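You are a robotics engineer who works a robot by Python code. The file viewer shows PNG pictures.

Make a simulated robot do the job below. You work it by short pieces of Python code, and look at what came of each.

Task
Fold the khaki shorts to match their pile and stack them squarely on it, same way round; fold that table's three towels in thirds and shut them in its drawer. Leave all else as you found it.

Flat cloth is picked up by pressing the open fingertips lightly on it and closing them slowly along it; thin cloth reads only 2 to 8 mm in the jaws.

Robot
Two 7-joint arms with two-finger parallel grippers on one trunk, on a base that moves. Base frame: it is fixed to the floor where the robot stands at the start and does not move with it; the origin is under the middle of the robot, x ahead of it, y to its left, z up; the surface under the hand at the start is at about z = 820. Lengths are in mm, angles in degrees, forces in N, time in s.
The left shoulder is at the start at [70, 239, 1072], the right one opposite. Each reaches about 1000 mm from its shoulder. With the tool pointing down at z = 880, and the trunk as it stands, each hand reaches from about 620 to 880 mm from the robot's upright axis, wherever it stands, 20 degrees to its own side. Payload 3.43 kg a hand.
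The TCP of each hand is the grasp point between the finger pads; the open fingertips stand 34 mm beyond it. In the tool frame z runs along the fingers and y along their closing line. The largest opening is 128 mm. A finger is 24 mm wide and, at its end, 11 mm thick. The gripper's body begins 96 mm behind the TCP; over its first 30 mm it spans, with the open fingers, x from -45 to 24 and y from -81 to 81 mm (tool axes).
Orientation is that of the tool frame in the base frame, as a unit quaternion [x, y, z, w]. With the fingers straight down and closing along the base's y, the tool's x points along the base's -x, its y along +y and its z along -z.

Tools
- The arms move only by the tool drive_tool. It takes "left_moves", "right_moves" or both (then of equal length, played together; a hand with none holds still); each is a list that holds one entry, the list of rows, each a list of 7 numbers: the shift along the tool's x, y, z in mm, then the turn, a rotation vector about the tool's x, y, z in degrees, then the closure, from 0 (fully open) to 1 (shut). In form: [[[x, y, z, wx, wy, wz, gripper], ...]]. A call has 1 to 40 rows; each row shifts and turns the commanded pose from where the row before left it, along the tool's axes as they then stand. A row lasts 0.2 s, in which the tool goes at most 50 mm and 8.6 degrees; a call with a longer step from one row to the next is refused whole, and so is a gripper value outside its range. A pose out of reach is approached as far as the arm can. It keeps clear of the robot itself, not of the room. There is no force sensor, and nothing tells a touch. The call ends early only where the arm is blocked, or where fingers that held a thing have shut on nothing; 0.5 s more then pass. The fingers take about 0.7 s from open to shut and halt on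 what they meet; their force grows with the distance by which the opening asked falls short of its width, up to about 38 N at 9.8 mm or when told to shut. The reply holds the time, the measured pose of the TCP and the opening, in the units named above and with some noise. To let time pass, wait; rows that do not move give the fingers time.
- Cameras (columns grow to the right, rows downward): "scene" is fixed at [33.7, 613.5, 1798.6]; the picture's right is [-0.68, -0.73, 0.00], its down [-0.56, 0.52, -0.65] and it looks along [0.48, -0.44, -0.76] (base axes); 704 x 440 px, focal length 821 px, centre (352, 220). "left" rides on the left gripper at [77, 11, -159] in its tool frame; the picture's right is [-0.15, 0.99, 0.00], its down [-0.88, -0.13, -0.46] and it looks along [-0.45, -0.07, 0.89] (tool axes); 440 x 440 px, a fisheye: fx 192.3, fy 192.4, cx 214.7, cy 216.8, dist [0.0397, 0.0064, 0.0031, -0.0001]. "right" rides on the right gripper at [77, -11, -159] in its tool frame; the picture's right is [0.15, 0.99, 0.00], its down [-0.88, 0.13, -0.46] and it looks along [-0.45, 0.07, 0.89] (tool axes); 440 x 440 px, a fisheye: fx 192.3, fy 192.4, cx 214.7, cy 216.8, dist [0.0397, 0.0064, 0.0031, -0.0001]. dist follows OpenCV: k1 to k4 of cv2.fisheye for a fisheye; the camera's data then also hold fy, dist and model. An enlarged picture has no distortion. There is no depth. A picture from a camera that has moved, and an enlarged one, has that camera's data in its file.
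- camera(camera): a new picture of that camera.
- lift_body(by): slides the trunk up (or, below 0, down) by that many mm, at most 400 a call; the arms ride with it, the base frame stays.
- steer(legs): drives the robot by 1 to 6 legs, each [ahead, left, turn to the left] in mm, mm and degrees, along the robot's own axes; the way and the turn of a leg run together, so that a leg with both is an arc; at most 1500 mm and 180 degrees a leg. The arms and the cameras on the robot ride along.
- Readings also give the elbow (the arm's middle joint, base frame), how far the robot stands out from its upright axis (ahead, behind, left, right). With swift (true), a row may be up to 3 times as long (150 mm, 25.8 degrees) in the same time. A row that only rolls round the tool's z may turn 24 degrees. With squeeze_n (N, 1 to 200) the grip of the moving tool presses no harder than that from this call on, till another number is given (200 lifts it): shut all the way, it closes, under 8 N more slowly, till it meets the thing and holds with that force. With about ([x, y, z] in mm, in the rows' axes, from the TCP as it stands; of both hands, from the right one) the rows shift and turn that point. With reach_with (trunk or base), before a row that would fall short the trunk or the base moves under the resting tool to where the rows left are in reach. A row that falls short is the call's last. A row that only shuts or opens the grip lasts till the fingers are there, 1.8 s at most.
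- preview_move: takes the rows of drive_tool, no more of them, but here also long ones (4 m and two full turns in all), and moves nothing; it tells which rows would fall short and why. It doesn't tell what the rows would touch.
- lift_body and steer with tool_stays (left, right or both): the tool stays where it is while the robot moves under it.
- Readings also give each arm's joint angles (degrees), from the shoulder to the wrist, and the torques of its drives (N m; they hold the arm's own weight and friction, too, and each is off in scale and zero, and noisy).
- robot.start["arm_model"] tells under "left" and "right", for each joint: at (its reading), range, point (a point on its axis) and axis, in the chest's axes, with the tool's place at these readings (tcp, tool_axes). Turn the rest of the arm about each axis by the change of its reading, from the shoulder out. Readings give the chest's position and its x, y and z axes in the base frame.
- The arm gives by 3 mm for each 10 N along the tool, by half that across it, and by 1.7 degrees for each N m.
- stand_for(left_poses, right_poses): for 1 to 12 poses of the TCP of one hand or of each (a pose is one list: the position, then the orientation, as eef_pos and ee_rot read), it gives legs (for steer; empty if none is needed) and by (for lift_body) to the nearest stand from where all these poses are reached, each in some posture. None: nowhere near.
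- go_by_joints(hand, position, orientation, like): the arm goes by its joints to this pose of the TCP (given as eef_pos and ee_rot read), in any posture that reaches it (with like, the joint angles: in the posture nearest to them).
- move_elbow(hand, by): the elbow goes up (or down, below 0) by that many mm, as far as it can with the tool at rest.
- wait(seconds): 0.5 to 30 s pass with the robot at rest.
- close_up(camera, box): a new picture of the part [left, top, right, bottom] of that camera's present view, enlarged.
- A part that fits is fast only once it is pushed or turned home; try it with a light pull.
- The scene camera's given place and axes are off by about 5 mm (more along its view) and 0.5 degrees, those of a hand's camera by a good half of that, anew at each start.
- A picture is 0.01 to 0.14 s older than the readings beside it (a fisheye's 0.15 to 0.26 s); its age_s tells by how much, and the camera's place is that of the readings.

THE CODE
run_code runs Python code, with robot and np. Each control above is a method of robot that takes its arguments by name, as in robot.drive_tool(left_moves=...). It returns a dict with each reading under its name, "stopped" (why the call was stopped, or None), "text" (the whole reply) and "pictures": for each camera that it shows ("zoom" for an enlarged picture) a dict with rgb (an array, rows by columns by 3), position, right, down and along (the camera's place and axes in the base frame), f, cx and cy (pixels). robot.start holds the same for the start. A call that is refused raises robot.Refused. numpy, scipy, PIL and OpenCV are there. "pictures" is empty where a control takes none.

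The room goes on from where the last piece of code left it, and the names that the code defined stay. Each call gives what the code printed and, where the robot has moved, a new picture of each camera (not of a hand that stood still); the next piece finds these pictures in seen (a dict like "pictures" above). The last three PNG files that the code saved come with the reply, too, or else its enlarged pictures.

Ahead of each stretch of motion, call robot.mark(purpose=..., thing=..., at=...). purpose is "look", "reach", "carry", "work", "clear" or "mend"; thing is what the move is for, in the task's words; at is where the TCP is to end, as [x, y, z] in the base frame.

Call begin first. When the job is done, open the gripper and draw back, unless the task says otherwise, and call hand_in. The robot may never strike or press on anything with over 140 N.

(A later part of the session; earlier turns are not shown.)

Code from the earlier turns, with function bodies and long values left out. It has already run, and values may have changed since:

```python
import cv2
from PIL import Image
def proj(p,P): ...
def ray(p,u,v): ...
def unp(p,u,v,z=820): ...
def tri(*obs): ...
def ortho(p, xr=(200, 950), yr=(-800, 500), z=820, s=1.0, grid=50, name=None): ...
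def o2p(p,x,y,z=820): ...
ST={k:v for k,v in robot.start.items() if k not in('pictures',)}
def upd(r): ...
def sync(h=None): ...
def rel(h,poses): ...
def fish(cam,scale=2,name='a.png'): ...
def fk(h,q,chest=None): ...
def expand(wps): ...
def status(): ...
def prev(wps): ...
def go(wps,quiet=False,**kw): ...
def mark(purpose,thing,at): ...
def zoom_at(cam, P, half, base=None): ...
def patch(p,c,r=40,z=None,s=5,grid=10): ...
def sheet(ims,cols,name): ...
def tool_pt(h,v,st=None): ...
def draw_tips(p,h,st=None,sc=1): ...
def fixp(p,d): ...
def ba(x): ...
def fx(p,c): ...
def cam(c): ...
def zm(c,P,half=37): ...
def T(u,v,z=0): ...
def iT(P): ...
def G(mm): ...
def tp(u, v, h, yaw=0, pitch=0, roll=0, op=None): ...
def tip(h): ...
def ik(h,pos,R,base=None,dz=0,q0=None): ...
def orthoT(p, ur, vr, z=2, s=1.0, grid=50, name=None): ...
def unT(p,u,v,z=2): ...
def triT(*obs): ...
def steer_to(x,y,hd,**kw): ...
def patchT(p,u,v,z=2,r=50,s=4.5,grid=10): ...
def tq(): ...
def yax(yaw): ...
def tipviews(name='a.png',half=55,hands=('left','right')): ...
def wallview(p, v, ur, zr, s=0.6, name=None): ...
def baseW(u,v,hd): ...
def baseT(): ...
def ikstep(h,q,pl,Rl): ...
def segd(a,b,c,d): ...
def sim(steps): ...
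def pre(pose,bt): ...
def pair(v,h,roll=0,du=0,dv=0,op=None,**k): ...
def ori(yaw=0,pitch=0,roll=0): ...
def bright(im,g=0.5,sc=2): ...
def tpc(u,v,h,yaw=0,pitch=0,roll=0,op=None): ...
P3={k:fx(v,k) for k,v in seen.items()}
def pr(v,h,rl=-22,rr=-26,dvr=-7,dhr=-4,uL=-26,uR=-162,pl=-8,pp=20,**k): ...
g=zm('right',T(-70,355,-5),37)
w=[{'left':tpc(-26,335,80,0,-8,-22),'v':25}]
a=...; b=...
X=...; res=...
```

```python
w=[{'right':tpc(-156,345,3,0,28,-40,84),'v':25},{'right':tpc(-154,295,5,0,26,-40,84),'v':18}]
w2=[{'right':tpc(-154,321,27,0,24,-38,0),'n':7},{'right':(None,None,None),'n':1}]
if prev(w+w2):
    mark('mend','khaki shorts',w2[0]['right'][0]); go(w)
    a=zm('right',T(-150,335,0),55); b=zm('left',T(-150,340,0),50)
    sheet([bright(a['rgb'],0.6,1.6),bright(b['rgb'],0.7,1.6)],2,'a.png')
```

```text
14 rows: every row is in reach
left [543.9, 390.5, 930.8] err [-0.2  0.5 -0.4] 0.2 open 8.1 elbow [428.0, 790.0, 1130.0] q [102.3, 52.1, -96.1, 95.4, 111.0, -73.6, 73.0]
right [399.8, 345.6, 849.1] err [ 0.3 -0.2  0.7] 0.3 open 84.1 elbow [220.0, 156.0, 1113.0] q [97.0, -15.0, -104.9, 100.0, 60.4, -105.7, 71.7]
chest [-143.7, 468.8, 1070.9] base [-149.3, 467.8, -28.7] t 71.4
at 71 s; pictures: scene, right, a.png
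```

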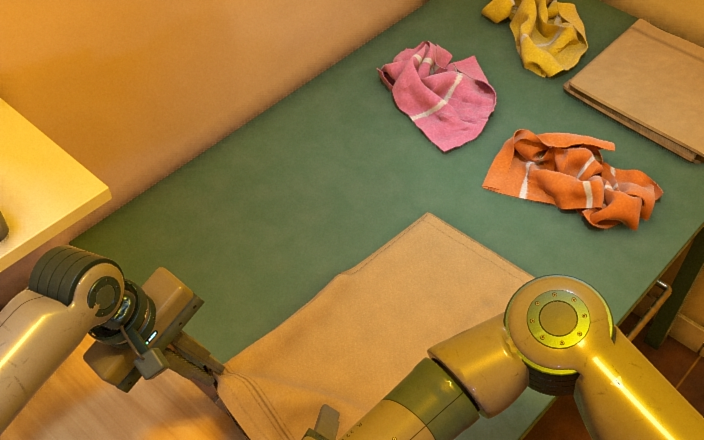

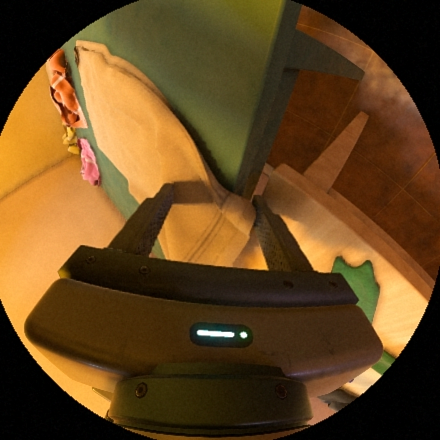

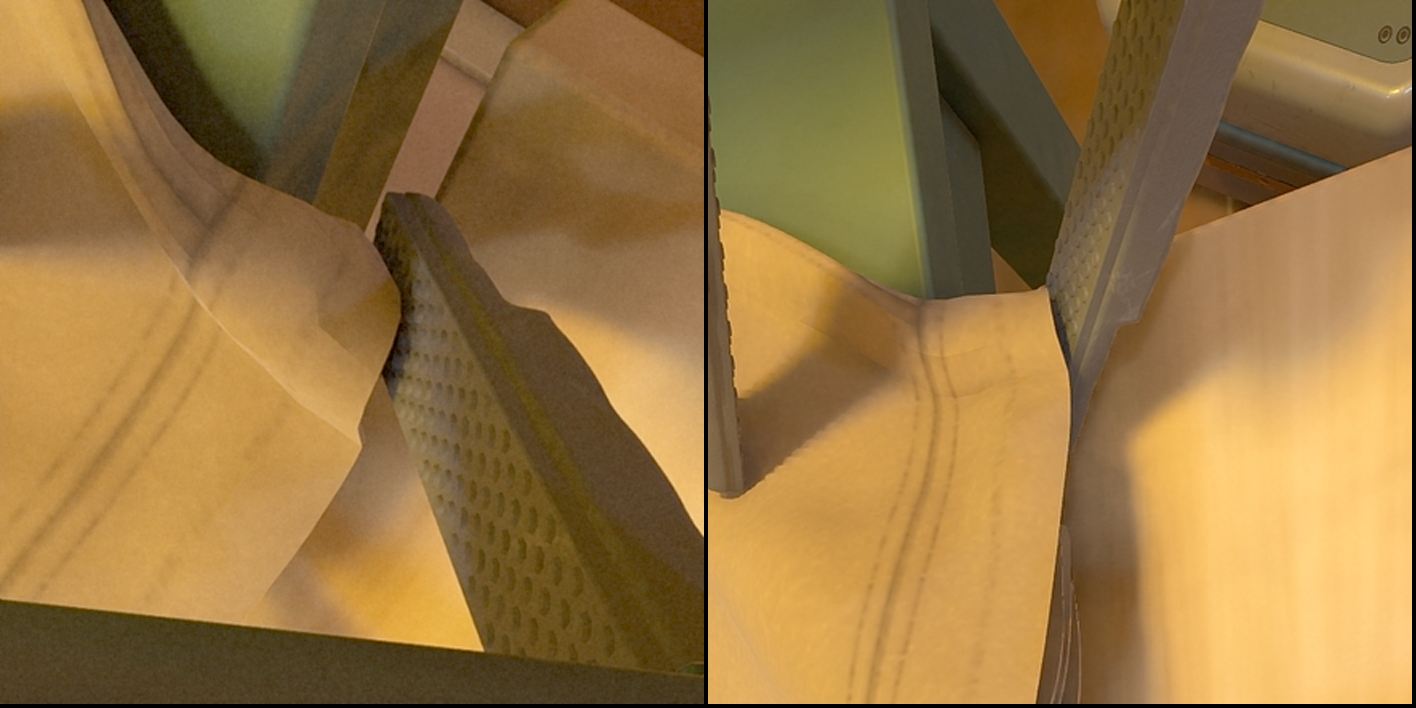

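```python
go(w2)
w3=[{'left':tpc(-26,318,100,0,-8,-22),'right':tpc(-160,312,92,0,20,-28),'v':25}]
if ST['right_opening']>2 and prev(w3):
    mark('carry','khaki shorts',w3[-1]['right'][0]); go(w3)
    a=zm('right',tool_pt('right',(0,0,45)),50); b=zm('left',tool_pt('right',(-20,0,40)),45)
    sheet([bright(a['rgb'],0.6,1.6),bright(b['rgb'],0.7,1.6)],2,'a.png')
```

```text
left [543.9, 390.5, 930.9] err [-0.2  0.5 -0.3] 0.2 open 8.1 elbow [428.0, 789.0, 1129.0] q [102.4, 52.1, -96.1, 95.4, 111.1, -73.7, 73.0]
right [398.4, 370.2, 871.7] err [-0.2 -1.   0.2] 0.3 open 4.1 elbow [220.0, 176.0, 1132.0] q [99.9, -17.4, -102.1, 97.2, 66.0, -105.3, 71.3]
chest [-143.7, 468.9, 1069.8] base [-149.3, 467.8, -28.7] t 73.3
3 rows: every row is in reach
left [545.0, 373.4, 950.5] err [-0.4  0.4 -0.7] 0.2 open 8.1 elbow [432.0, 773.0, 1140.0] q [103.7, 49.6, -95.5, 93.3, 112.0, -75.0, 73.8]
right [395.9, 357.7, 940.7] err [ 0.1 -0.2  0.5] 0.2 open 4.1 elbow [201.0, 138.0, 1193.0] q [107.5, -11.3, -95.5, 97.4, 78.4, -99.5, 68.6]
chest [-143.8, 468.6, 1070.8] base [-149.3, 467.8, -28.7] t 74.5
at 75 s; pictures: scene, right, left, a.png
```

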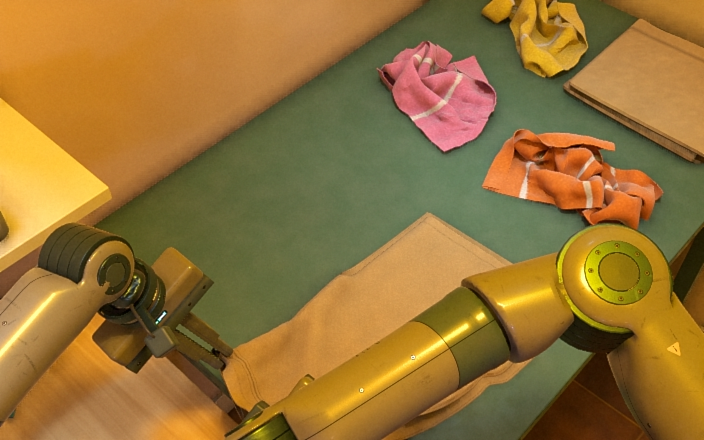

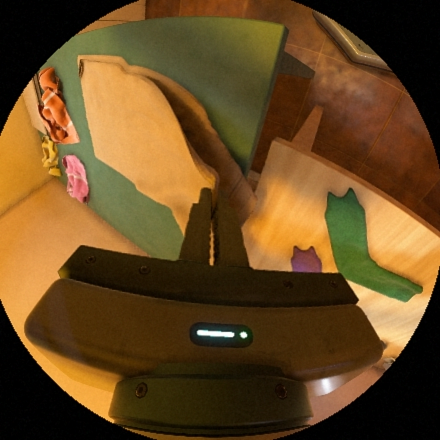

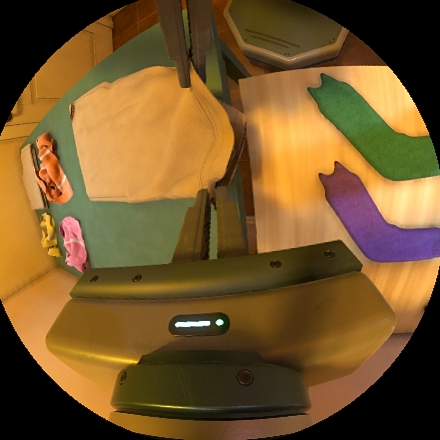

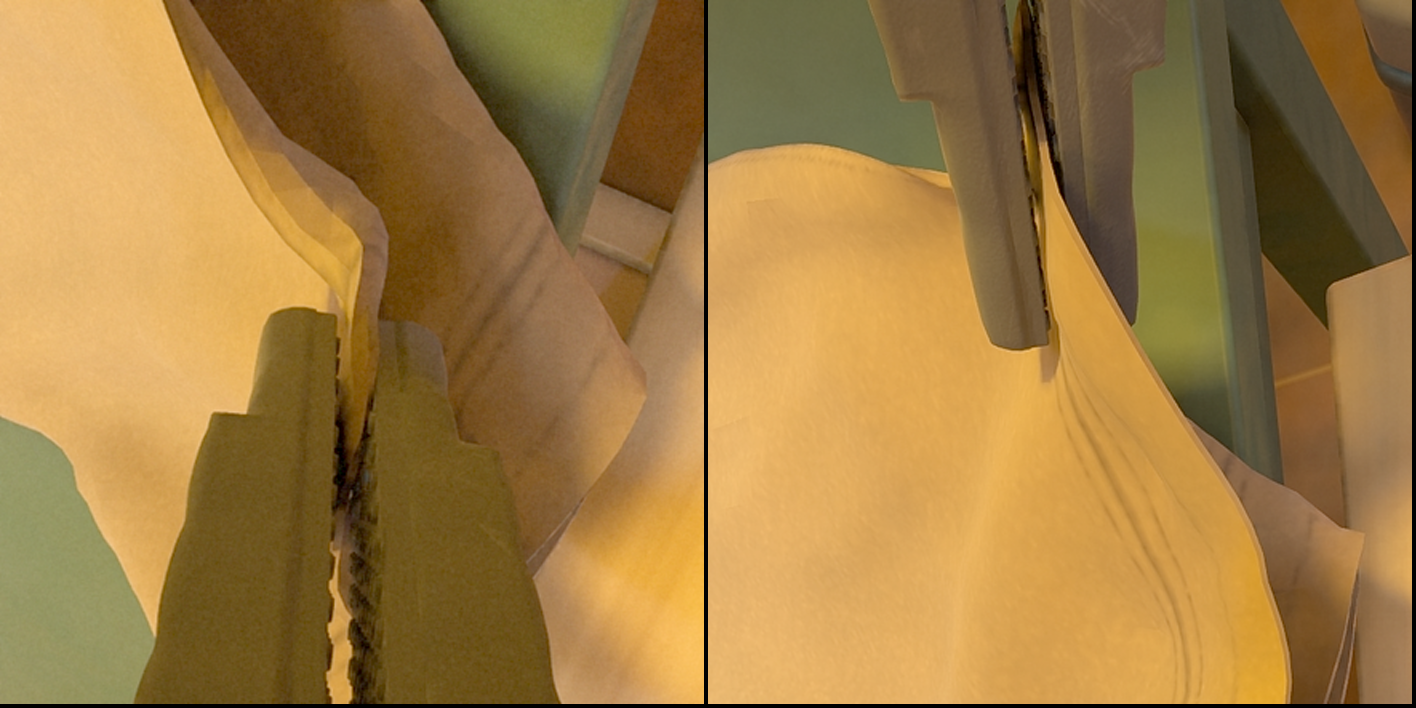

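```python
X,res=tri((a,645/1.6,385/1.6),(b,(1363-708)/1.6,533/1.6)); print(iT(X),res)
a2=zm('right',X,60); b2=zm('left',X+[30,0,10],60); c2=zm('scene',T(-60,335,60),50)
sheet([bright(a2['rgb'],0.6,1.6),bright(b2['rgb'],0.7,1.6)],2,'a.png'); Image.fromarray(bright(c2['rgb'],0.7,1.3)).save('b.png')
e=zm('left',tool_pt('left',(-10,0,34)),37); Image.fromarray(bright(e['rgb'],0.7,1.6)).save('c.png')
```

```text
[-121.1  345.3   11.1] [0.3 0.3]
at 75 s; pictures: a.png, b.png, c.png
```

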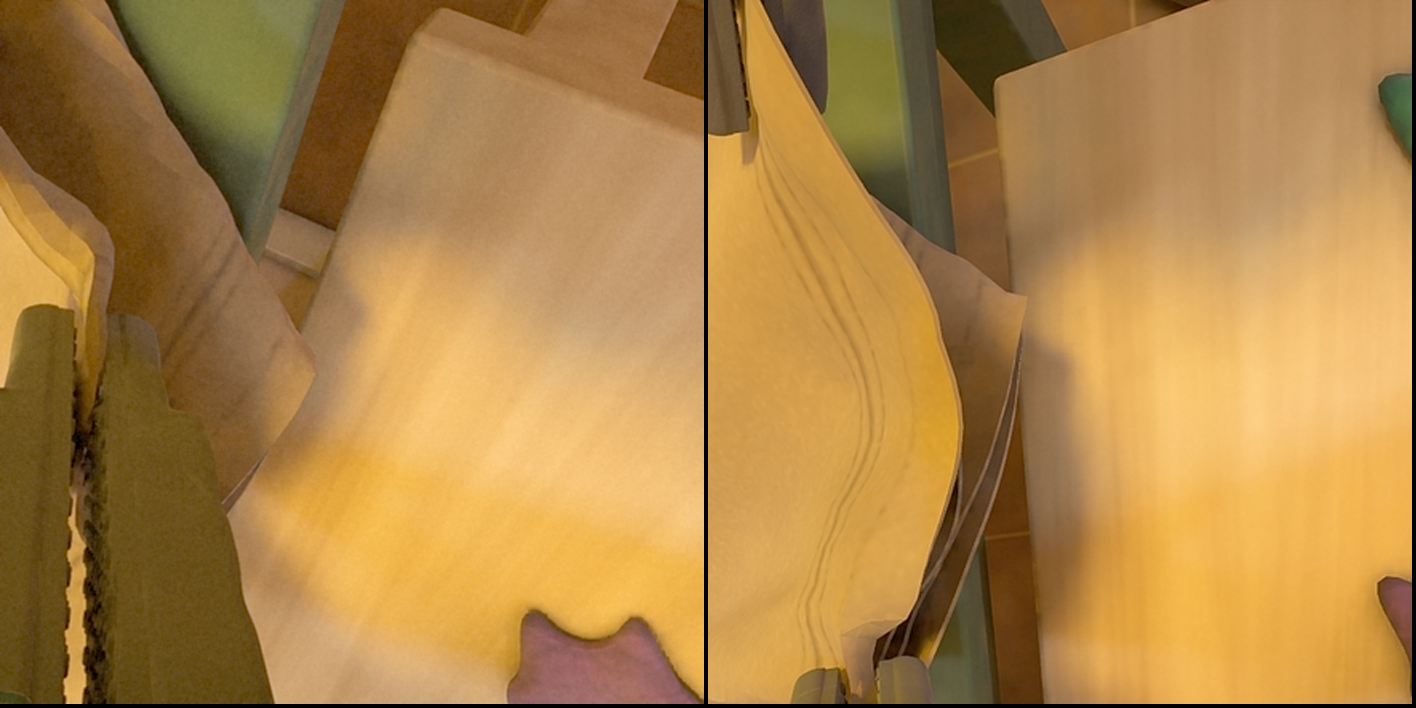

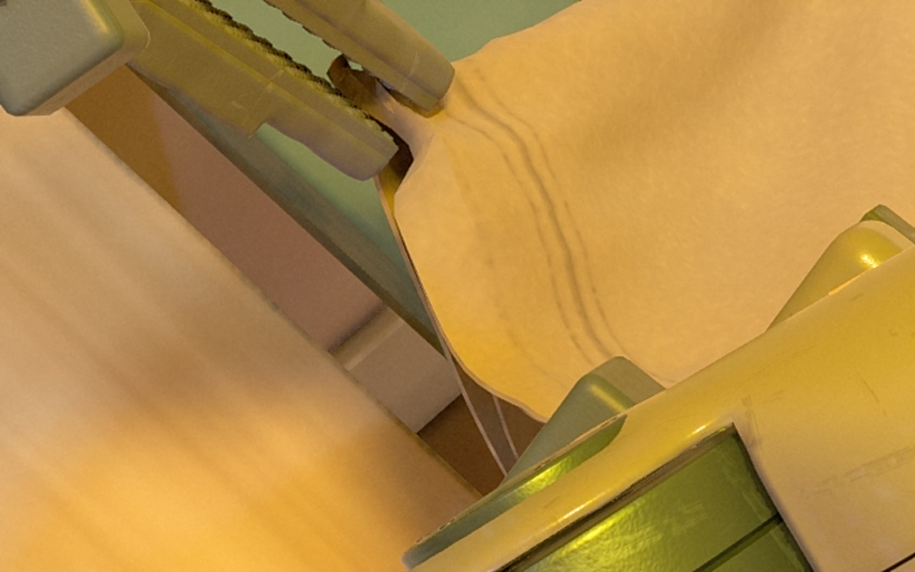

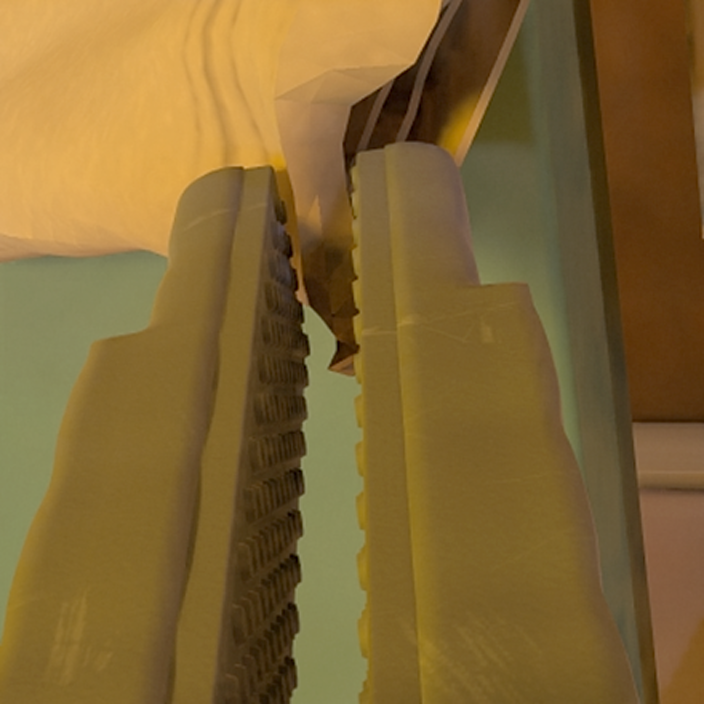

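```python
w=[{'left':tpc(-26,340,70,0,-8,-22),'right':tpc(-160,316,85,0,22,-30),'v':20},{'left':tpc(-26,348,36,0,-8,-22),'right':tpc(-160,318,70,0,24,-32),'v':20}]
if prev(w):
    mark('mend','khaki shorts',w[-1]['left'][0]); go(w)
    a=zm('right',T(-150,345,0),50); b=zm('left',T(-140,345,0),50)
    sheet([bright(a['rgb'],0.6,1.6),bright(b['rgb'],0.7,1.6)],2,'a.png')
```

```text
4 rows: every row is in reach
left [543.0, 403.4, 886.9] err [-0.1  0.5 -0.3] 0.2 open 8.1 elbow [426.0, 803.0, 1107.0] q [98.1, 54.2, -96.3, 97.4, 108.2, -70.5, 72.0]
right [393.5, 364.5, 916.8] err [ 0.5 -0.6  0.5] 0.3 open 4.1 elbow [206.0, 151.0, 1183.0] q [106.6, -13.3, -99.1, 100.3, 73.3, -99.4, 72.2]
chest [-143.8, 468.8, 1070.9] base [-149.3, 467.8, -28.7] t 76.0
at 76 s; pictures: scene, right, left, a.png
```

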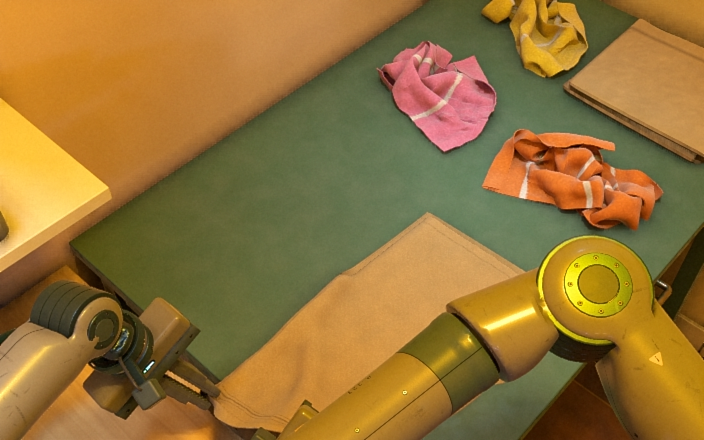

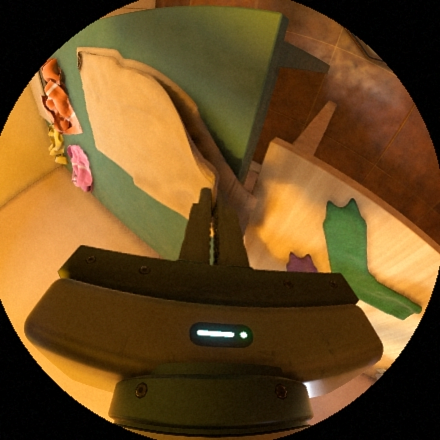

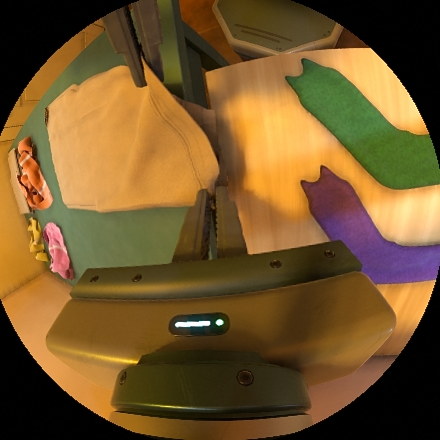

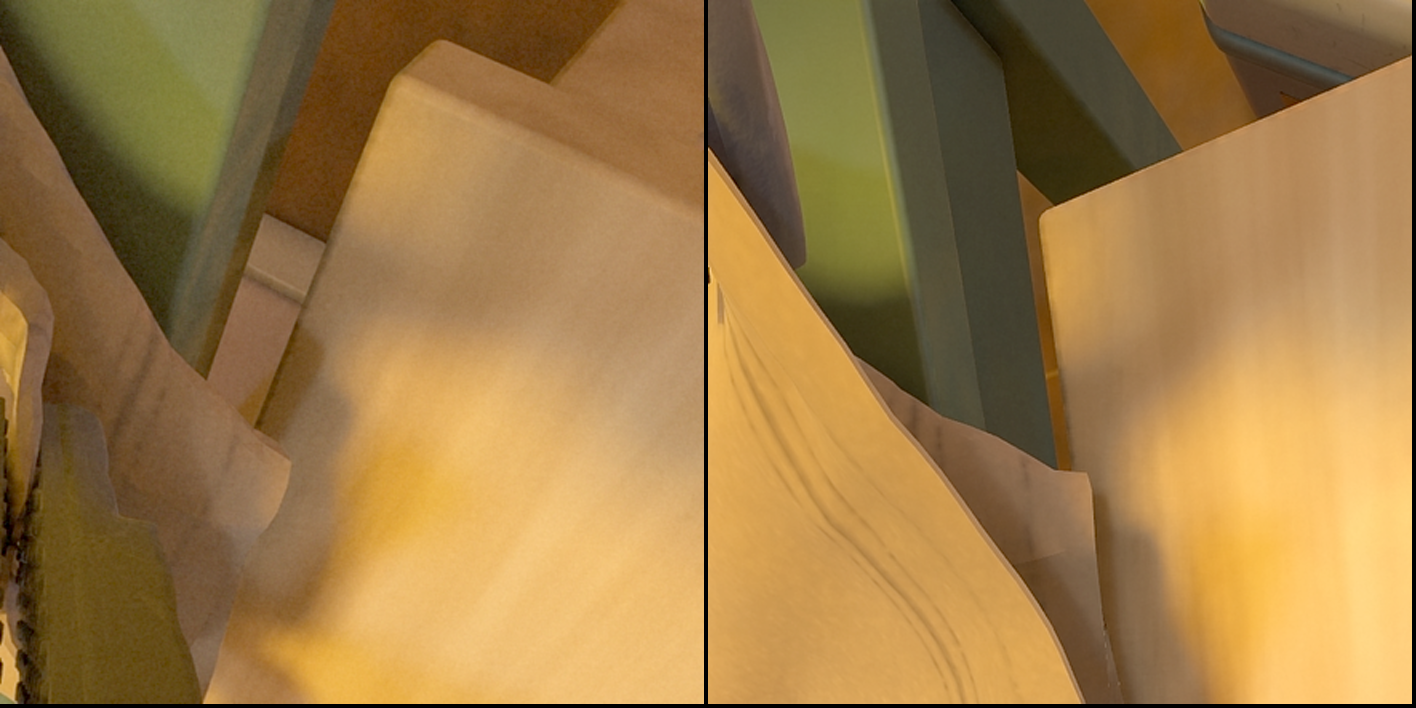

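```python
def tr2(a,pa,b,pb,sc=1.6,off=708):
    X,res=tri((a,pa[0]/sc,pa[1]/sc),(b,(pb[0]-off)/sc,pb[1]/sc)); return iT(X),res[0]
print(tr2(a,(291,462),b,(1089,474)),tr2(a,(160,335),b,(915,397)),tr2(a,(250,425),b,(1030,458)),tr2(a,(268,530),b,(1093,550)))
a2=zm('right',T(-90,345,0),37); b2=zm('left',T(-75,350,0),50); 
sheet([bright(a2['rgb'],0.55,1.6),bright(b2['rgb'],0.6,1.6)],2,'a.png')
e=zm('right',T(-220,220,5),70); orthoT(e,(-320,-80),(60,360),z=5,s=3,grid=20,name='b.png');
```

```text
(array([-124.8,  348.4,   -2.2]), np.float64(0.6)) (array([-146.9,  313.2,    8. ]), np.float64(0.1)) (array([-130.6,  336.4,    0.7]), np.float64(0.3)) (array([-108.4,  350.3,    4. ]), np.float64(0.2))
at 76 s; pictures: a.png, b.png
```

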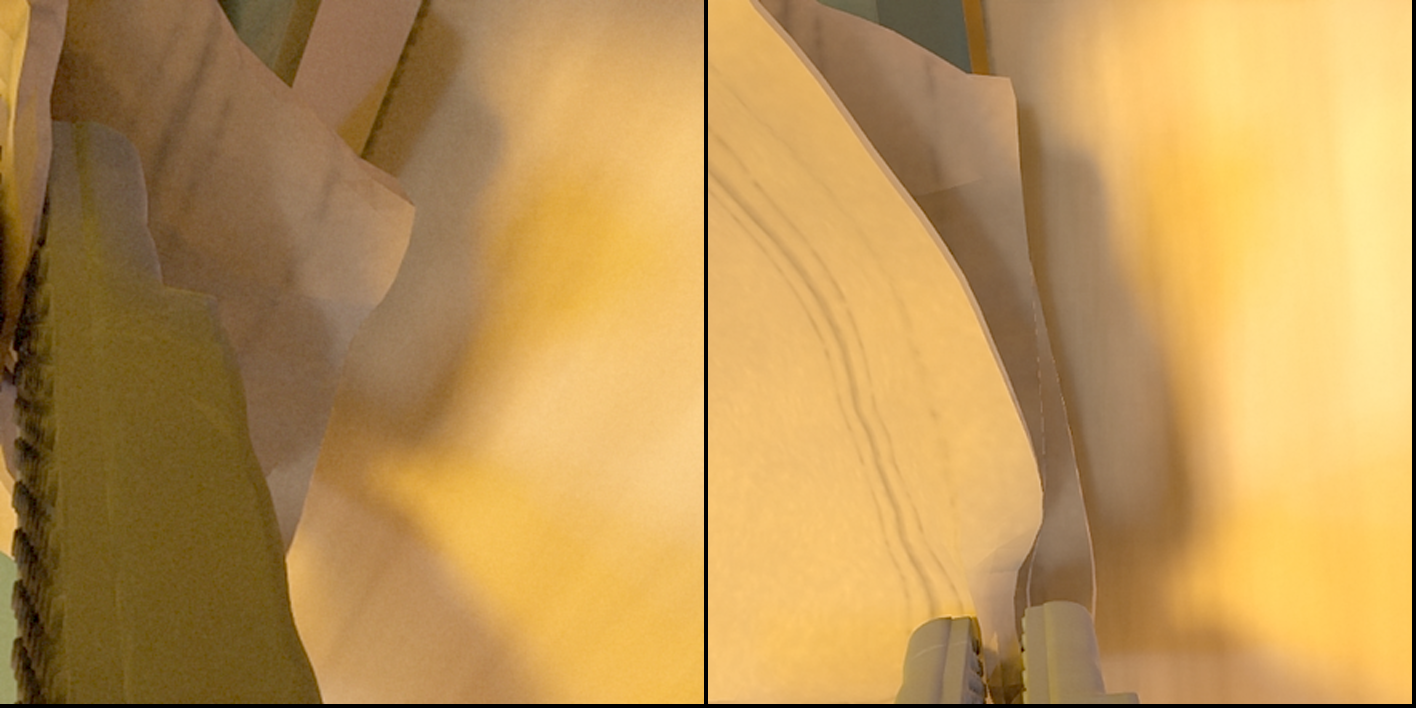

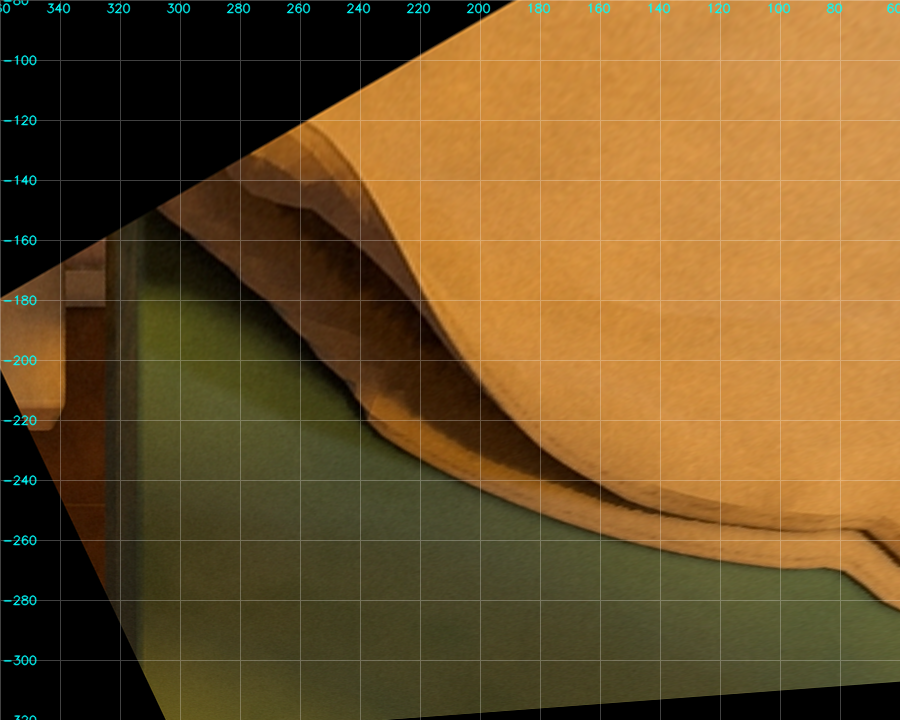

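```python
X,res=tri((P3['left'],264,126),(P3['right'],272,191),(P3['scene'],286,419)); print(iT(X),res,np.linalg.norm(iT(X)-[-26,255,160]))
sheet([cv2.resize(P3['left']['rgb'][50:220,170:300],None,fx=4,fy=4,interpolation=cv2.INTER_CUBIC),cv2.resize(P3['right']['rgb'][60:240,180:310],None,fx=4,fy=4,interpolation=cv2.INTER_CUBIC),cv2.resize(P3['scene']['rgb'][280:440,240:400],None,fx=4,fy=4,interpolation=cv2.INTER_CUBIC)],3,'a.png')
```

```text
[-109.7  297.9   15.9] [2.2 2.9 3.7] 172.07820896325018
at 76 s; pictures: a.png
```

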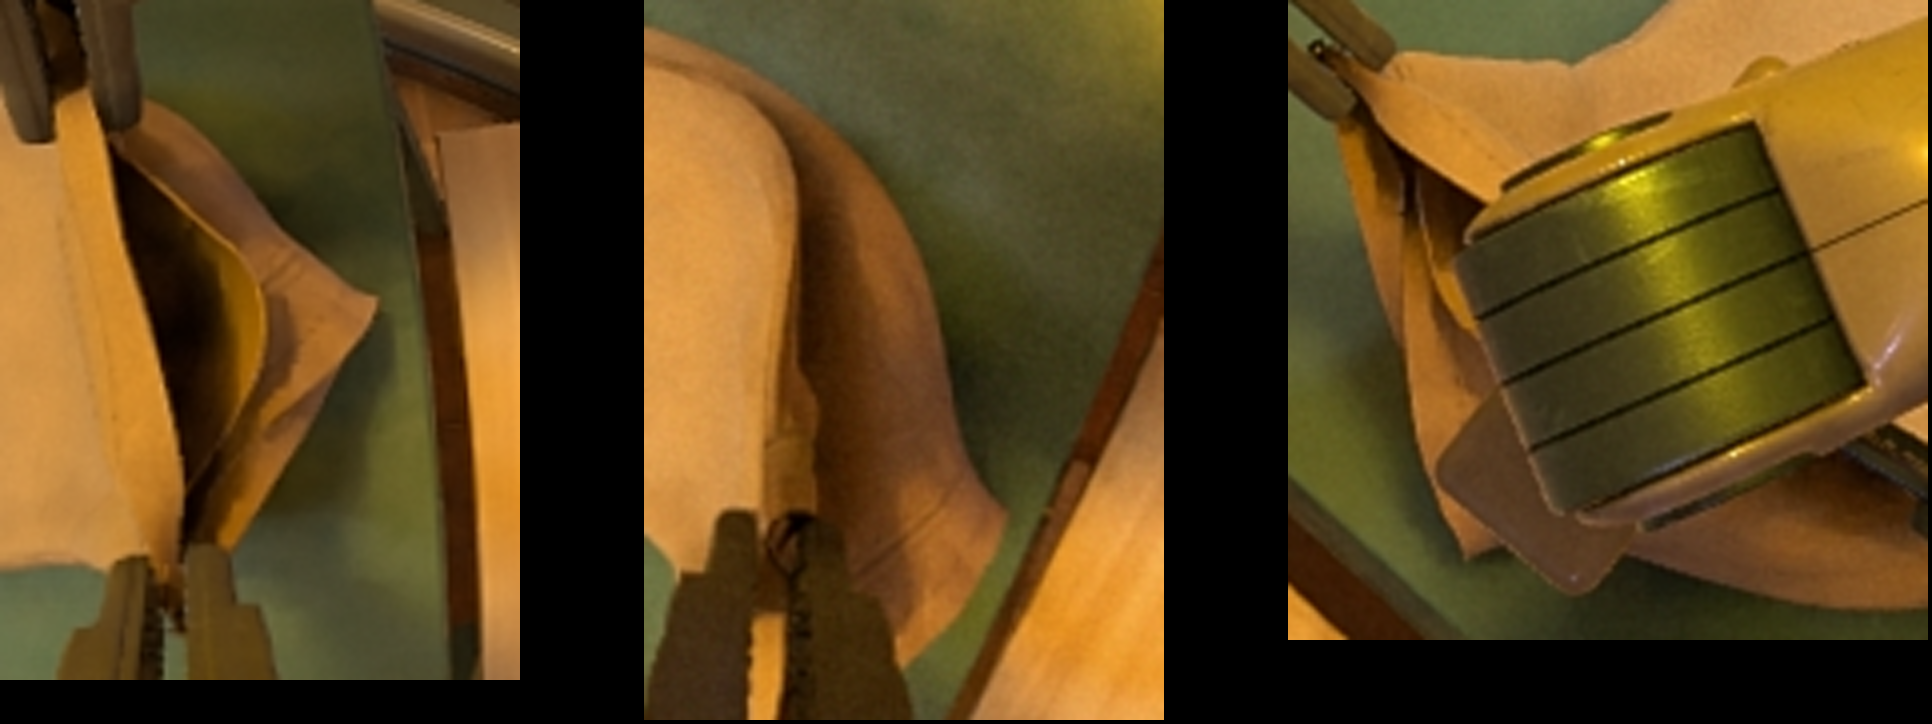

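```python
w=[{'left':tpc(-26,364,36,0,-8,-22),'right':tpc(-164,345,60,0,24,-32),'v':20},
   {'left':tpc(-26,342,105,0,-8,-22),'right':tpc(-168,325,110,0,22,-30),'v':30},
   {'left':tpc(-22,305,168,0,-8,-22),'right':tpc(-166,290,168,0,20,-28),'v':30}]
if prev(w):
    mark('mend','khaki shorts',w[-1]['left'][0]); go(w)
    a=zm('right',T(-125,330,20),45); b=zm('left',T(-125,330,20),45)
    sheet([bright(a['rgb'],0.6,1.6),bright(b['rgb'],0.7,1.6)],2,'a.png')
```

```text
8 rows: every row is in reach
left [549.9, 361.6, 1018.8] err [-0.5  1.2 -0.4] 0.2 open 8.1 elbow [431.0, 753.0, 1170.0] q [108.5, 46.3, -93.2, 87.8, 115.5, -81.3, 74.0]
right [391.9, 335.3, 1016.7] err [ 0.4 -0.2  0.5] 0.3 open 4.1 elbow [174.0, 121.0, 1251.0] q [115.6, -7.5, -92.6, 96.8, 85.8, -99.4, 63.5]
chest [-143.5, 468.7, 1070.4] base [-149.3, 467.8, -28.7] t 78.2
at 79 s; pictures: scene, right, left, a.png
```

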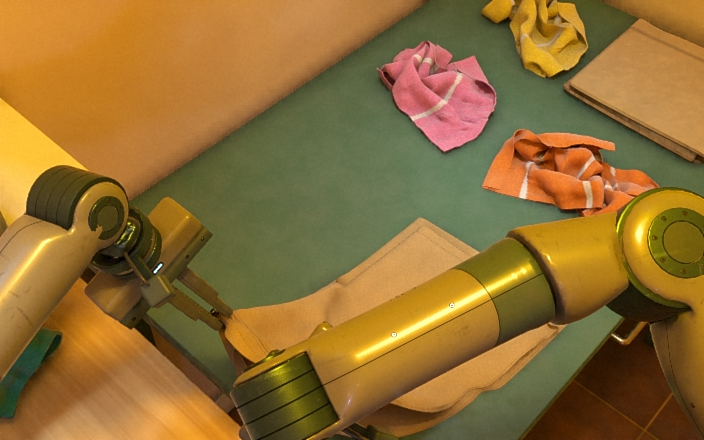

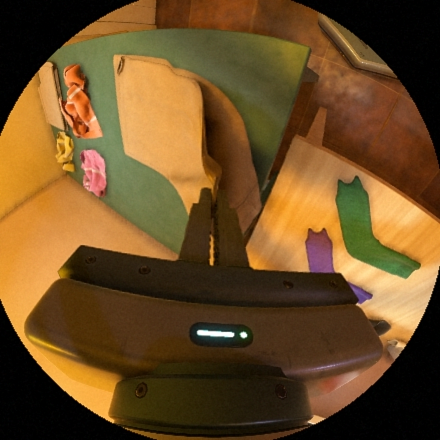

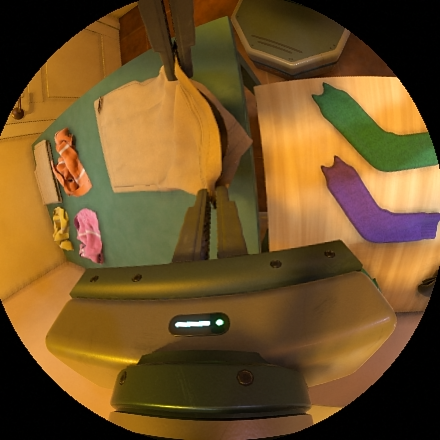

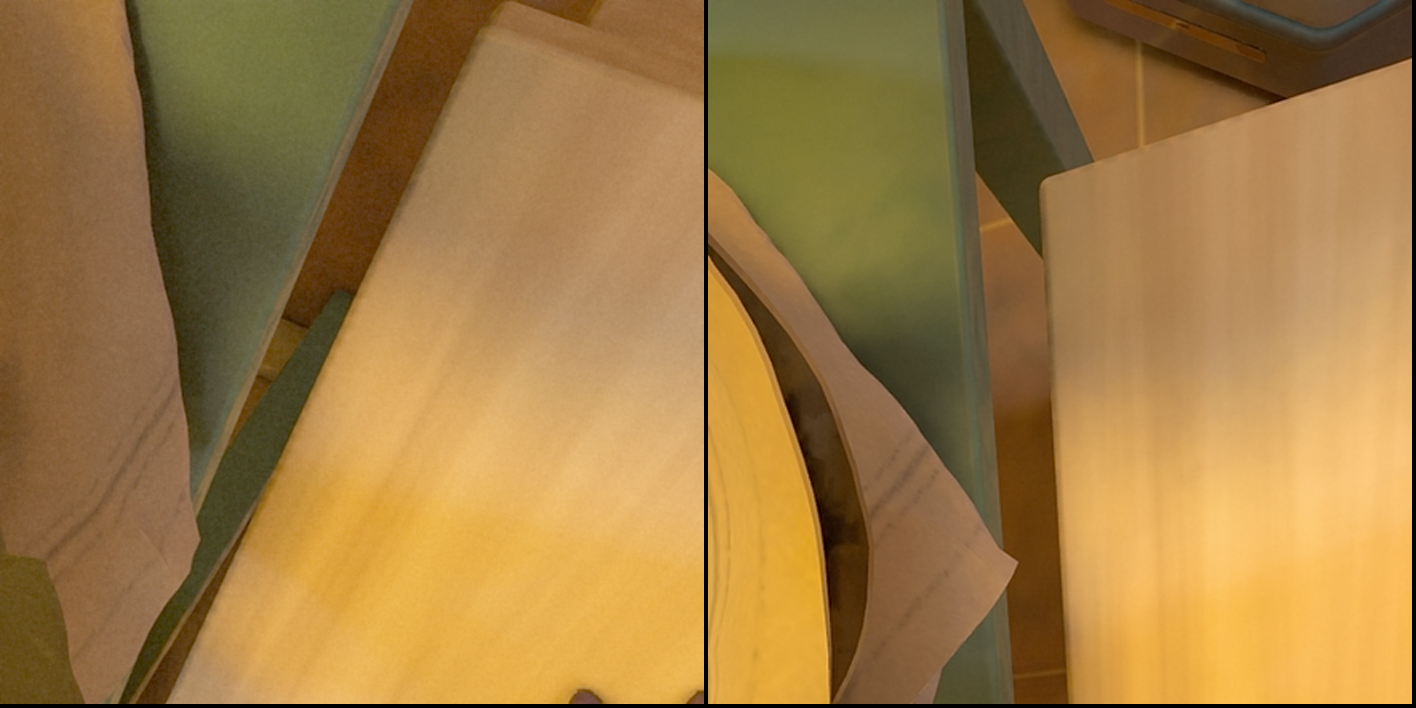

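```python
for pa in[(200,540),(192,570)]:
    X,res=tr2(a,pa,b,(1018,563)); print(X,res,np.linalg.norm(X-tip('left')))
print(tr2(a,(180,378),b,(918,432)))
c2=zm('scene',T(-70,325,70),45); Image.fromarray(bright(c2['rgb'],0.7,1.3)).save('b.png')
a2=zm('right',T(-200,220,10),70); Image.fromarray(bright(a2['rgb'],0.6,1.8)).save('a.png')
```

```text
[-82.2 327.   43.7] 4.2 139.1679201540355
[-81.8 329.4  55.4] 4.1 129.0840811254432
(array([-120.2,  303.4,   37.1]), np.float64(1.7))
at 80 s; pictures: b.png, a.png
```

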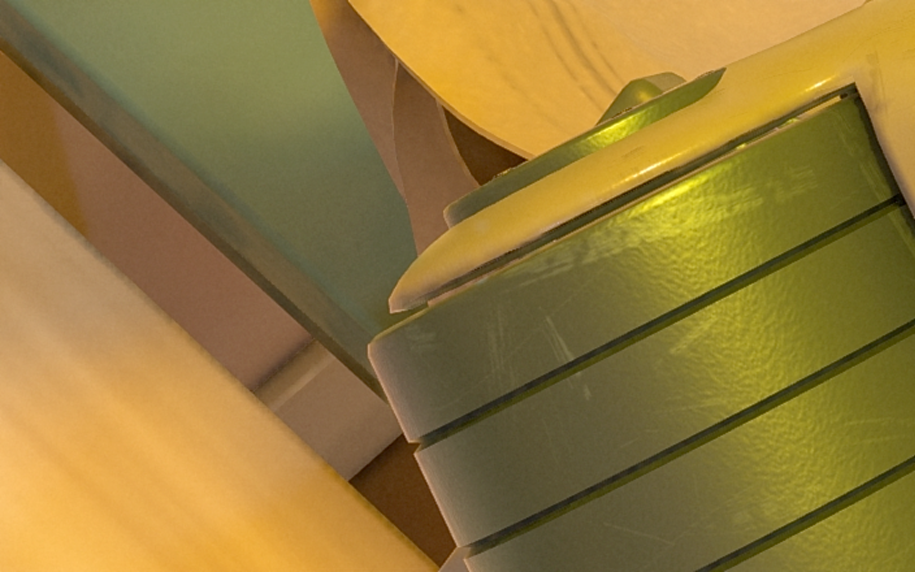

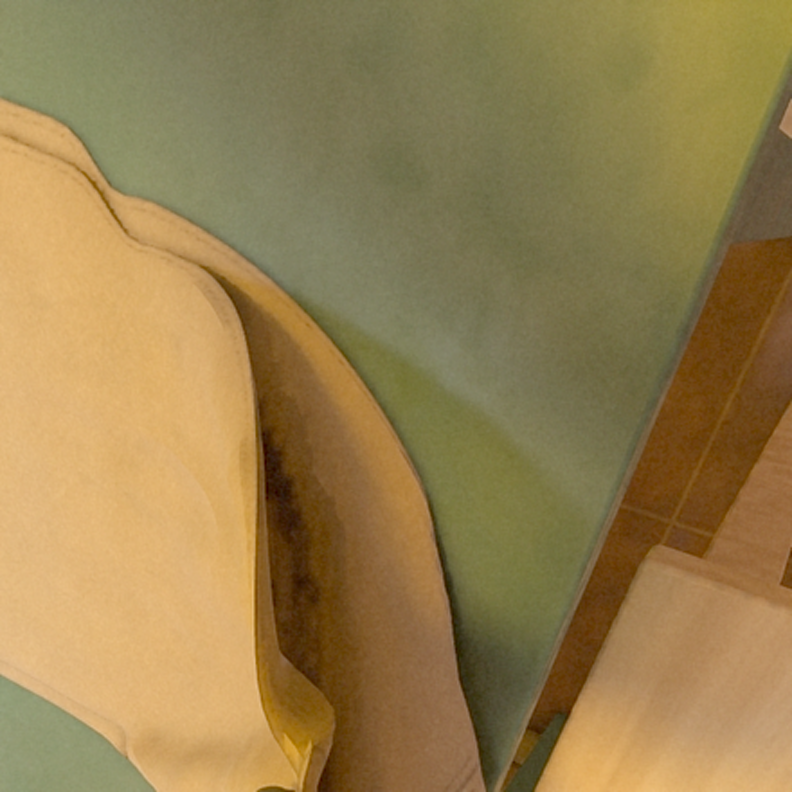

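```python
def trunk(by,**kw):
    r=robot.lift_body(by=by,**kw); upd(r); sync()
    if r['stopped']: print('STOPPED',r['stopped'],r['text'])
    return r
w=[{'left':tpc(-22,205,235,0,-8,-16),'right':tpc(-166,200,228,0,20,-16),'v':35}]
if prev(w):
    mark('carry','khaki shorts',w[-1]['right'][0]+[0,0,290]); go(w,quiet=True); trunk(290); status()
    print(tip('left'),tip('right'))
```

```text
4 rows: every row is in reach
left [558.6, 257.7, 1376.2] err [0. 0. 0.] 0.0 open 8.1 elbow [428.0, 616.0, 1513.0] q [112.9, 27.0, -94.0, 65.2, 118.2, -91.1, 72.9]
right [400.0, 239.7, 1368.4] err [0. 0. 0.] 0.0 open 4.1 elbow [124.0, 16.0, 1547.0] q [115.4, 8.1, -86.1, 96.9, 90.2, -95.6, 52.8]
chest [-142.0, 466.7, 1360.4] base [-149.3, 467.8, -28.7] t 86.9
[-21.7 205.3 523.8] [-164.9  200.1  517.7]
at 87 s; pictures: scene, right, left
```

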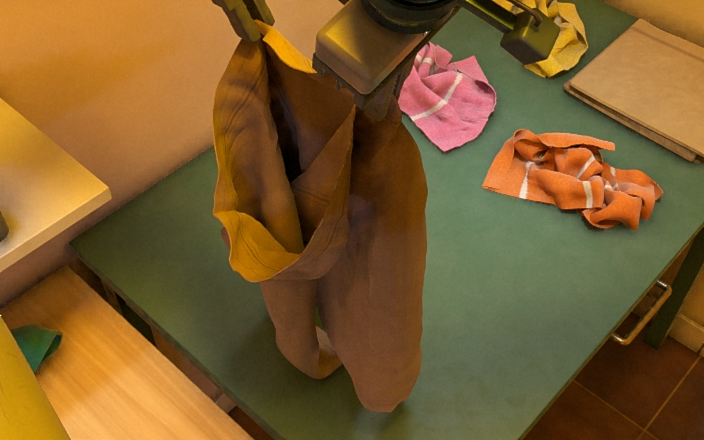

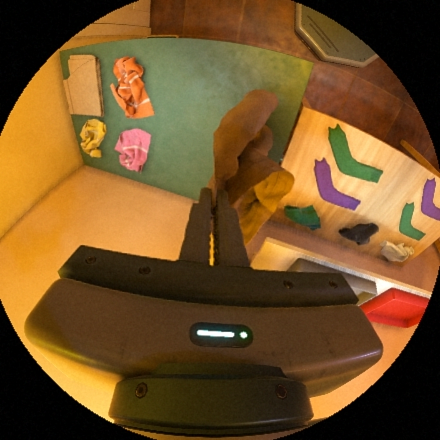

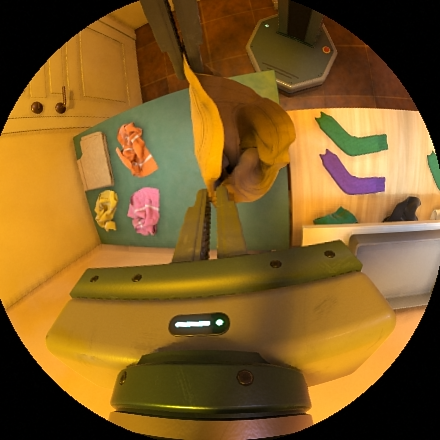

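```python
P4={k:fx(v,k) for k,v in seen.items()}
def sim2(steps):
    # 'stay' = base moves under resting tools
    out=[]
    for k,a in steps:
        if k=='stay':
            out+=[('base',a[0]),('arms',[a[1]])]
        else: out.append((k,a))
    sim(out)
def lp(v,h,roll,**k): return dict({'left':tpc(-108,v,h,0,-8,roll),'right':tpc(-252,v,h-4,0,20,roll)},**k)
sim2([('arms',[lp(262,620,-10)]),('trunk',-150),('arms',[lp(100,305,-5)]),('stay',((-740,110,-35),lp(100,305,-5))),('arms',[lp(-60,150,5),lp(-190,12,10)])])
Image.fromarray(bright(zm('right',T(-200,220,200),75)['rgb'],0.7,1.8)).save('a.png')
Image.fromarray(bright(zm('scene',T(-150,220,150),130)['rgb'],0.7,1.5)).save('b.png')
```

```text
gap 84 vmin -58 | l e0 q[123, 29, -93, 74, 125, -102, 84] el[-141, 612, 751] | r e0 q[124, 9, -76, 100, 105, -101, 60] el[-500, 17, 783]
trunk -150
  gap 84 vmin -189 | l e0 q[109, 9, -98, 58, 118, -92, 81] el[-153, 448, 525] | r e0 q[106, 31, -82, 115, 90, -90, 51] el[-569, -124, 495]
base (-740, 110, -35) {'left': array([-159.5, -288.3,  305. ]), 'right': array([-303.4, -283.5,  301. ])}
  gap 84 vmin -542 | l e0 q[118, 61, -100, 104, 116, -98, 79] el[-168, 438, 495] | r e0 q[113, -18, -81, 96, 92, -90, 80] el[-430, -205, 549]
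  gap 84 vmin -455 | l e0 q[103, 37, -107, 90, 108, -87, 86] el[-122, 248, 460] | r e0 q[95, 7, -93, 114, 76, -75, 76] el[-481, -390, 422]
  gap 84 vmin -539 | l e0 q[89, 13, -109, 59, 106, -84, 79] el[-159, 76, 369] | r e0 q[82, 24, -101, 109, 67, -60, 58] el[-572, -475, 326]
at 90 s; pictures: a.png, b.png
```

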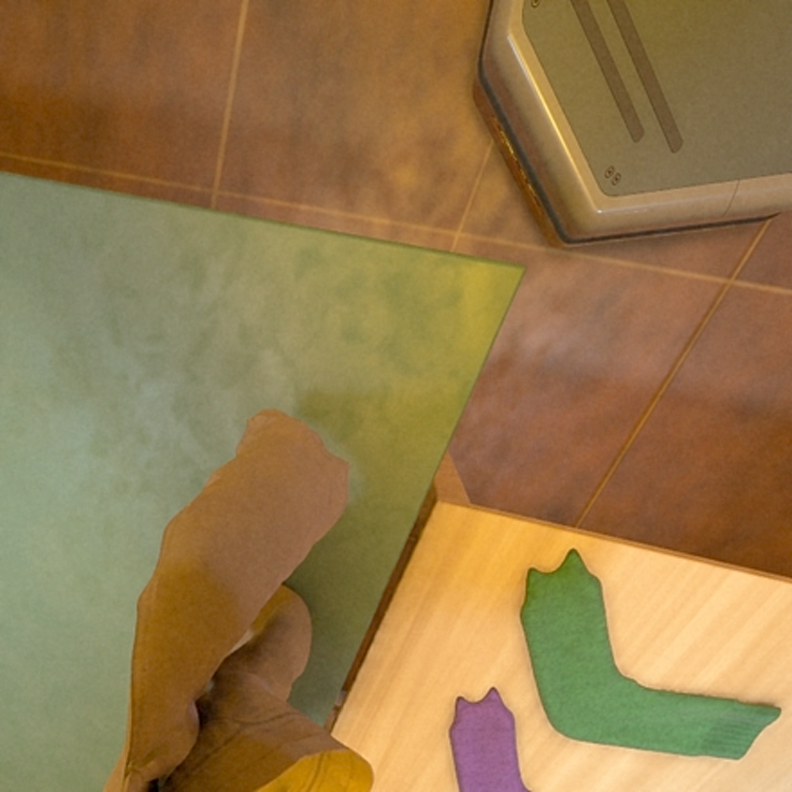

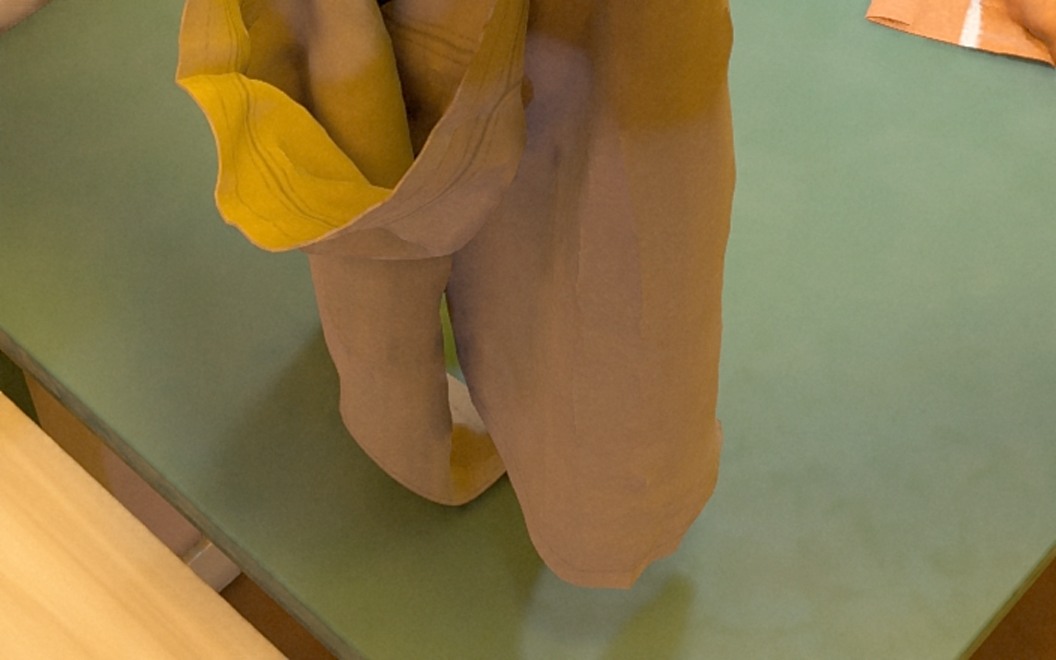

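```python
def lp(v,h,roll,du=0,**k): return dict({'left':tpc(-22+du,v,h,0,-4,roll),'right':tpc(-166+du,v,h-4,0,20,roll)},**k)
for B in[(-700,150,-22),(-700,190,-28)]:
    sim2([('stay',(B,lp(205,524,-16))),('arms',[lp(205,560,-16)]),('trunk',-110),('arms',[lp(60,300,-10),lp(-80,150,-10),lp(-200,12,-10)])])
```

```text
base (-700, 150, -22) {'left': array([ 19.2,  12. , 523.8]), 'right': array([-120.3,  -20.8,  517.7])}
  gap 69 vmin -302 | l e0 q[117, 52, -93, 88, 118, -96, 63] el[-186, 539, 666] | r e0 q[122, -22, -84, 77, 97, -101, 73] el[-352, -49, 744]
  gap 69 vmin -166 | l e0 q[119, 50, -92, 84, 119, -100, 62] el[-187, 529, 683] | r e0 q[125, -22, -82, 73, 99, -103, 70] el[-362, -44, 760]
trunk -110
  gap 69 vmin -288 | l e0 q[108, 35, -98, 86, 111, -86, 72] el[-136, 416, 535] | r e0 q[110, 0, -91, 105, 88, -91, 81] el[-339, -224, 570]
  gap 69 vmin -409 | l e0 q[95, 18, -101, 72, 104, -74, 73] el[-121, 281, 456] | r e0 q[98, 17, -104, 115, 70, -81, 78] el[-374, -344, 474]
  gap 69 vmin -478 | l e0 q[81, -5, -102, 35, 103, -70, 60] el[-184, 122, 354] | r e0 q[87, 29, -113, 110, 54, -69, 69] el[-432, -414, 391]
base (-700, 190, -28) {'left': array([  1.1, -22.3, 523.8]), 'right': array([-141.1,  -40.2,  517.7])}
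  gap 69 vmin -294 | l e0 q[118, 56, -93, 92, 117, -96, 68] el[-160, 553, 662] | r e0 q[122, -22, -83, 79, 96, -100, 70] el[-375, -42, 744]
  gap 69 vmin -121 | l e0 q[121, 54, -93, 88, 119, -100, 67] el[-161, 543, 678] | r e0 q[125, -22, -81, 75, 98, -102, 66] el[-385, -36, 760]
trunk -110
  gap 69 vmin -277 | l e0 q[108, 39, -98, 88, 110, -85, 76] el[-114, 425, 534] | r e0 q[109, -1, -91, 103, 87, -89, 74] el[-375, -213, 565]
  gap 69 vmin -390 | l e0 q[95, 22, -102, 73, 104, -73, 76] el[-104, 287, 457] | r e0 q[97, 15, -103, 111, 70, -79, 70] el[-418, -325, 469]
  gap 69 vmin -448 | l e0 q[81, -2, -102, 34, 103, -69, 61] el[-176, 127, 354] | r e0 q[86, 26, -111, 104, 57, -66, 60] el[-474, -383, 386]
at 90 s; pictures: none, as the robot has not moved
```

```python
mark('mend','khaki shorts',lp(-190,14,-8)['right'][0])
steer_to(*baseW(-700,190,-22),tool_stays='both')
w=[dict(lp(160,485,-14),v=40),dict(lp(65,420,-10),v=40)]
if prev(w):
    go(w,quiet=True); trunk(-105)
    w=[dict(lp(-70,190,-8),v=40),dict(lp(-150,80,-8),v=35),dict(lp(-190,16,-8),v=30)]
    if prev(w): go(w)
    orthoT(cam('scene'),(-380,200),(-300,360),s=1.5,name='a.png');
```

```text
left [555.3, 262.0, 1376.8] err [0. 0. 0.] 0.0 open 8.1 elbow [380.0, 578.0, 1492.0] q [114.4, 46.5, -90.8, 84.4, 120.0, -97.2, 64.6]
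right [396.5, 243.0, 1369.1] err [0. 0. 0.] 0.0 open 4.1 elbow [247.0, -39.0, 1571.0] q [120.7, -14.5, -84.0, 86.5, 96.8, -100.8, 75.6]
chest [-115.4, 183.8, 1360.3] base [-118.9, 181.3, -17.3] t 96.2
5 rows: every row is in reach
12 rows: left hand would fall short: row 12 (row 12: the arm is stretched; short by 25.0 mm and 0.0 degrees; no clear posture reaches the last pose from here; it does with the base 100.0 mm ahead and 0.0 to the left; it does with the tool turned by [2.0, -30.0, 4.0] degrees about the base axes; with reach_with the robot looks for a place from which the rows are in reach)
at 101 s; pictures: scene, right, left, a.png
```

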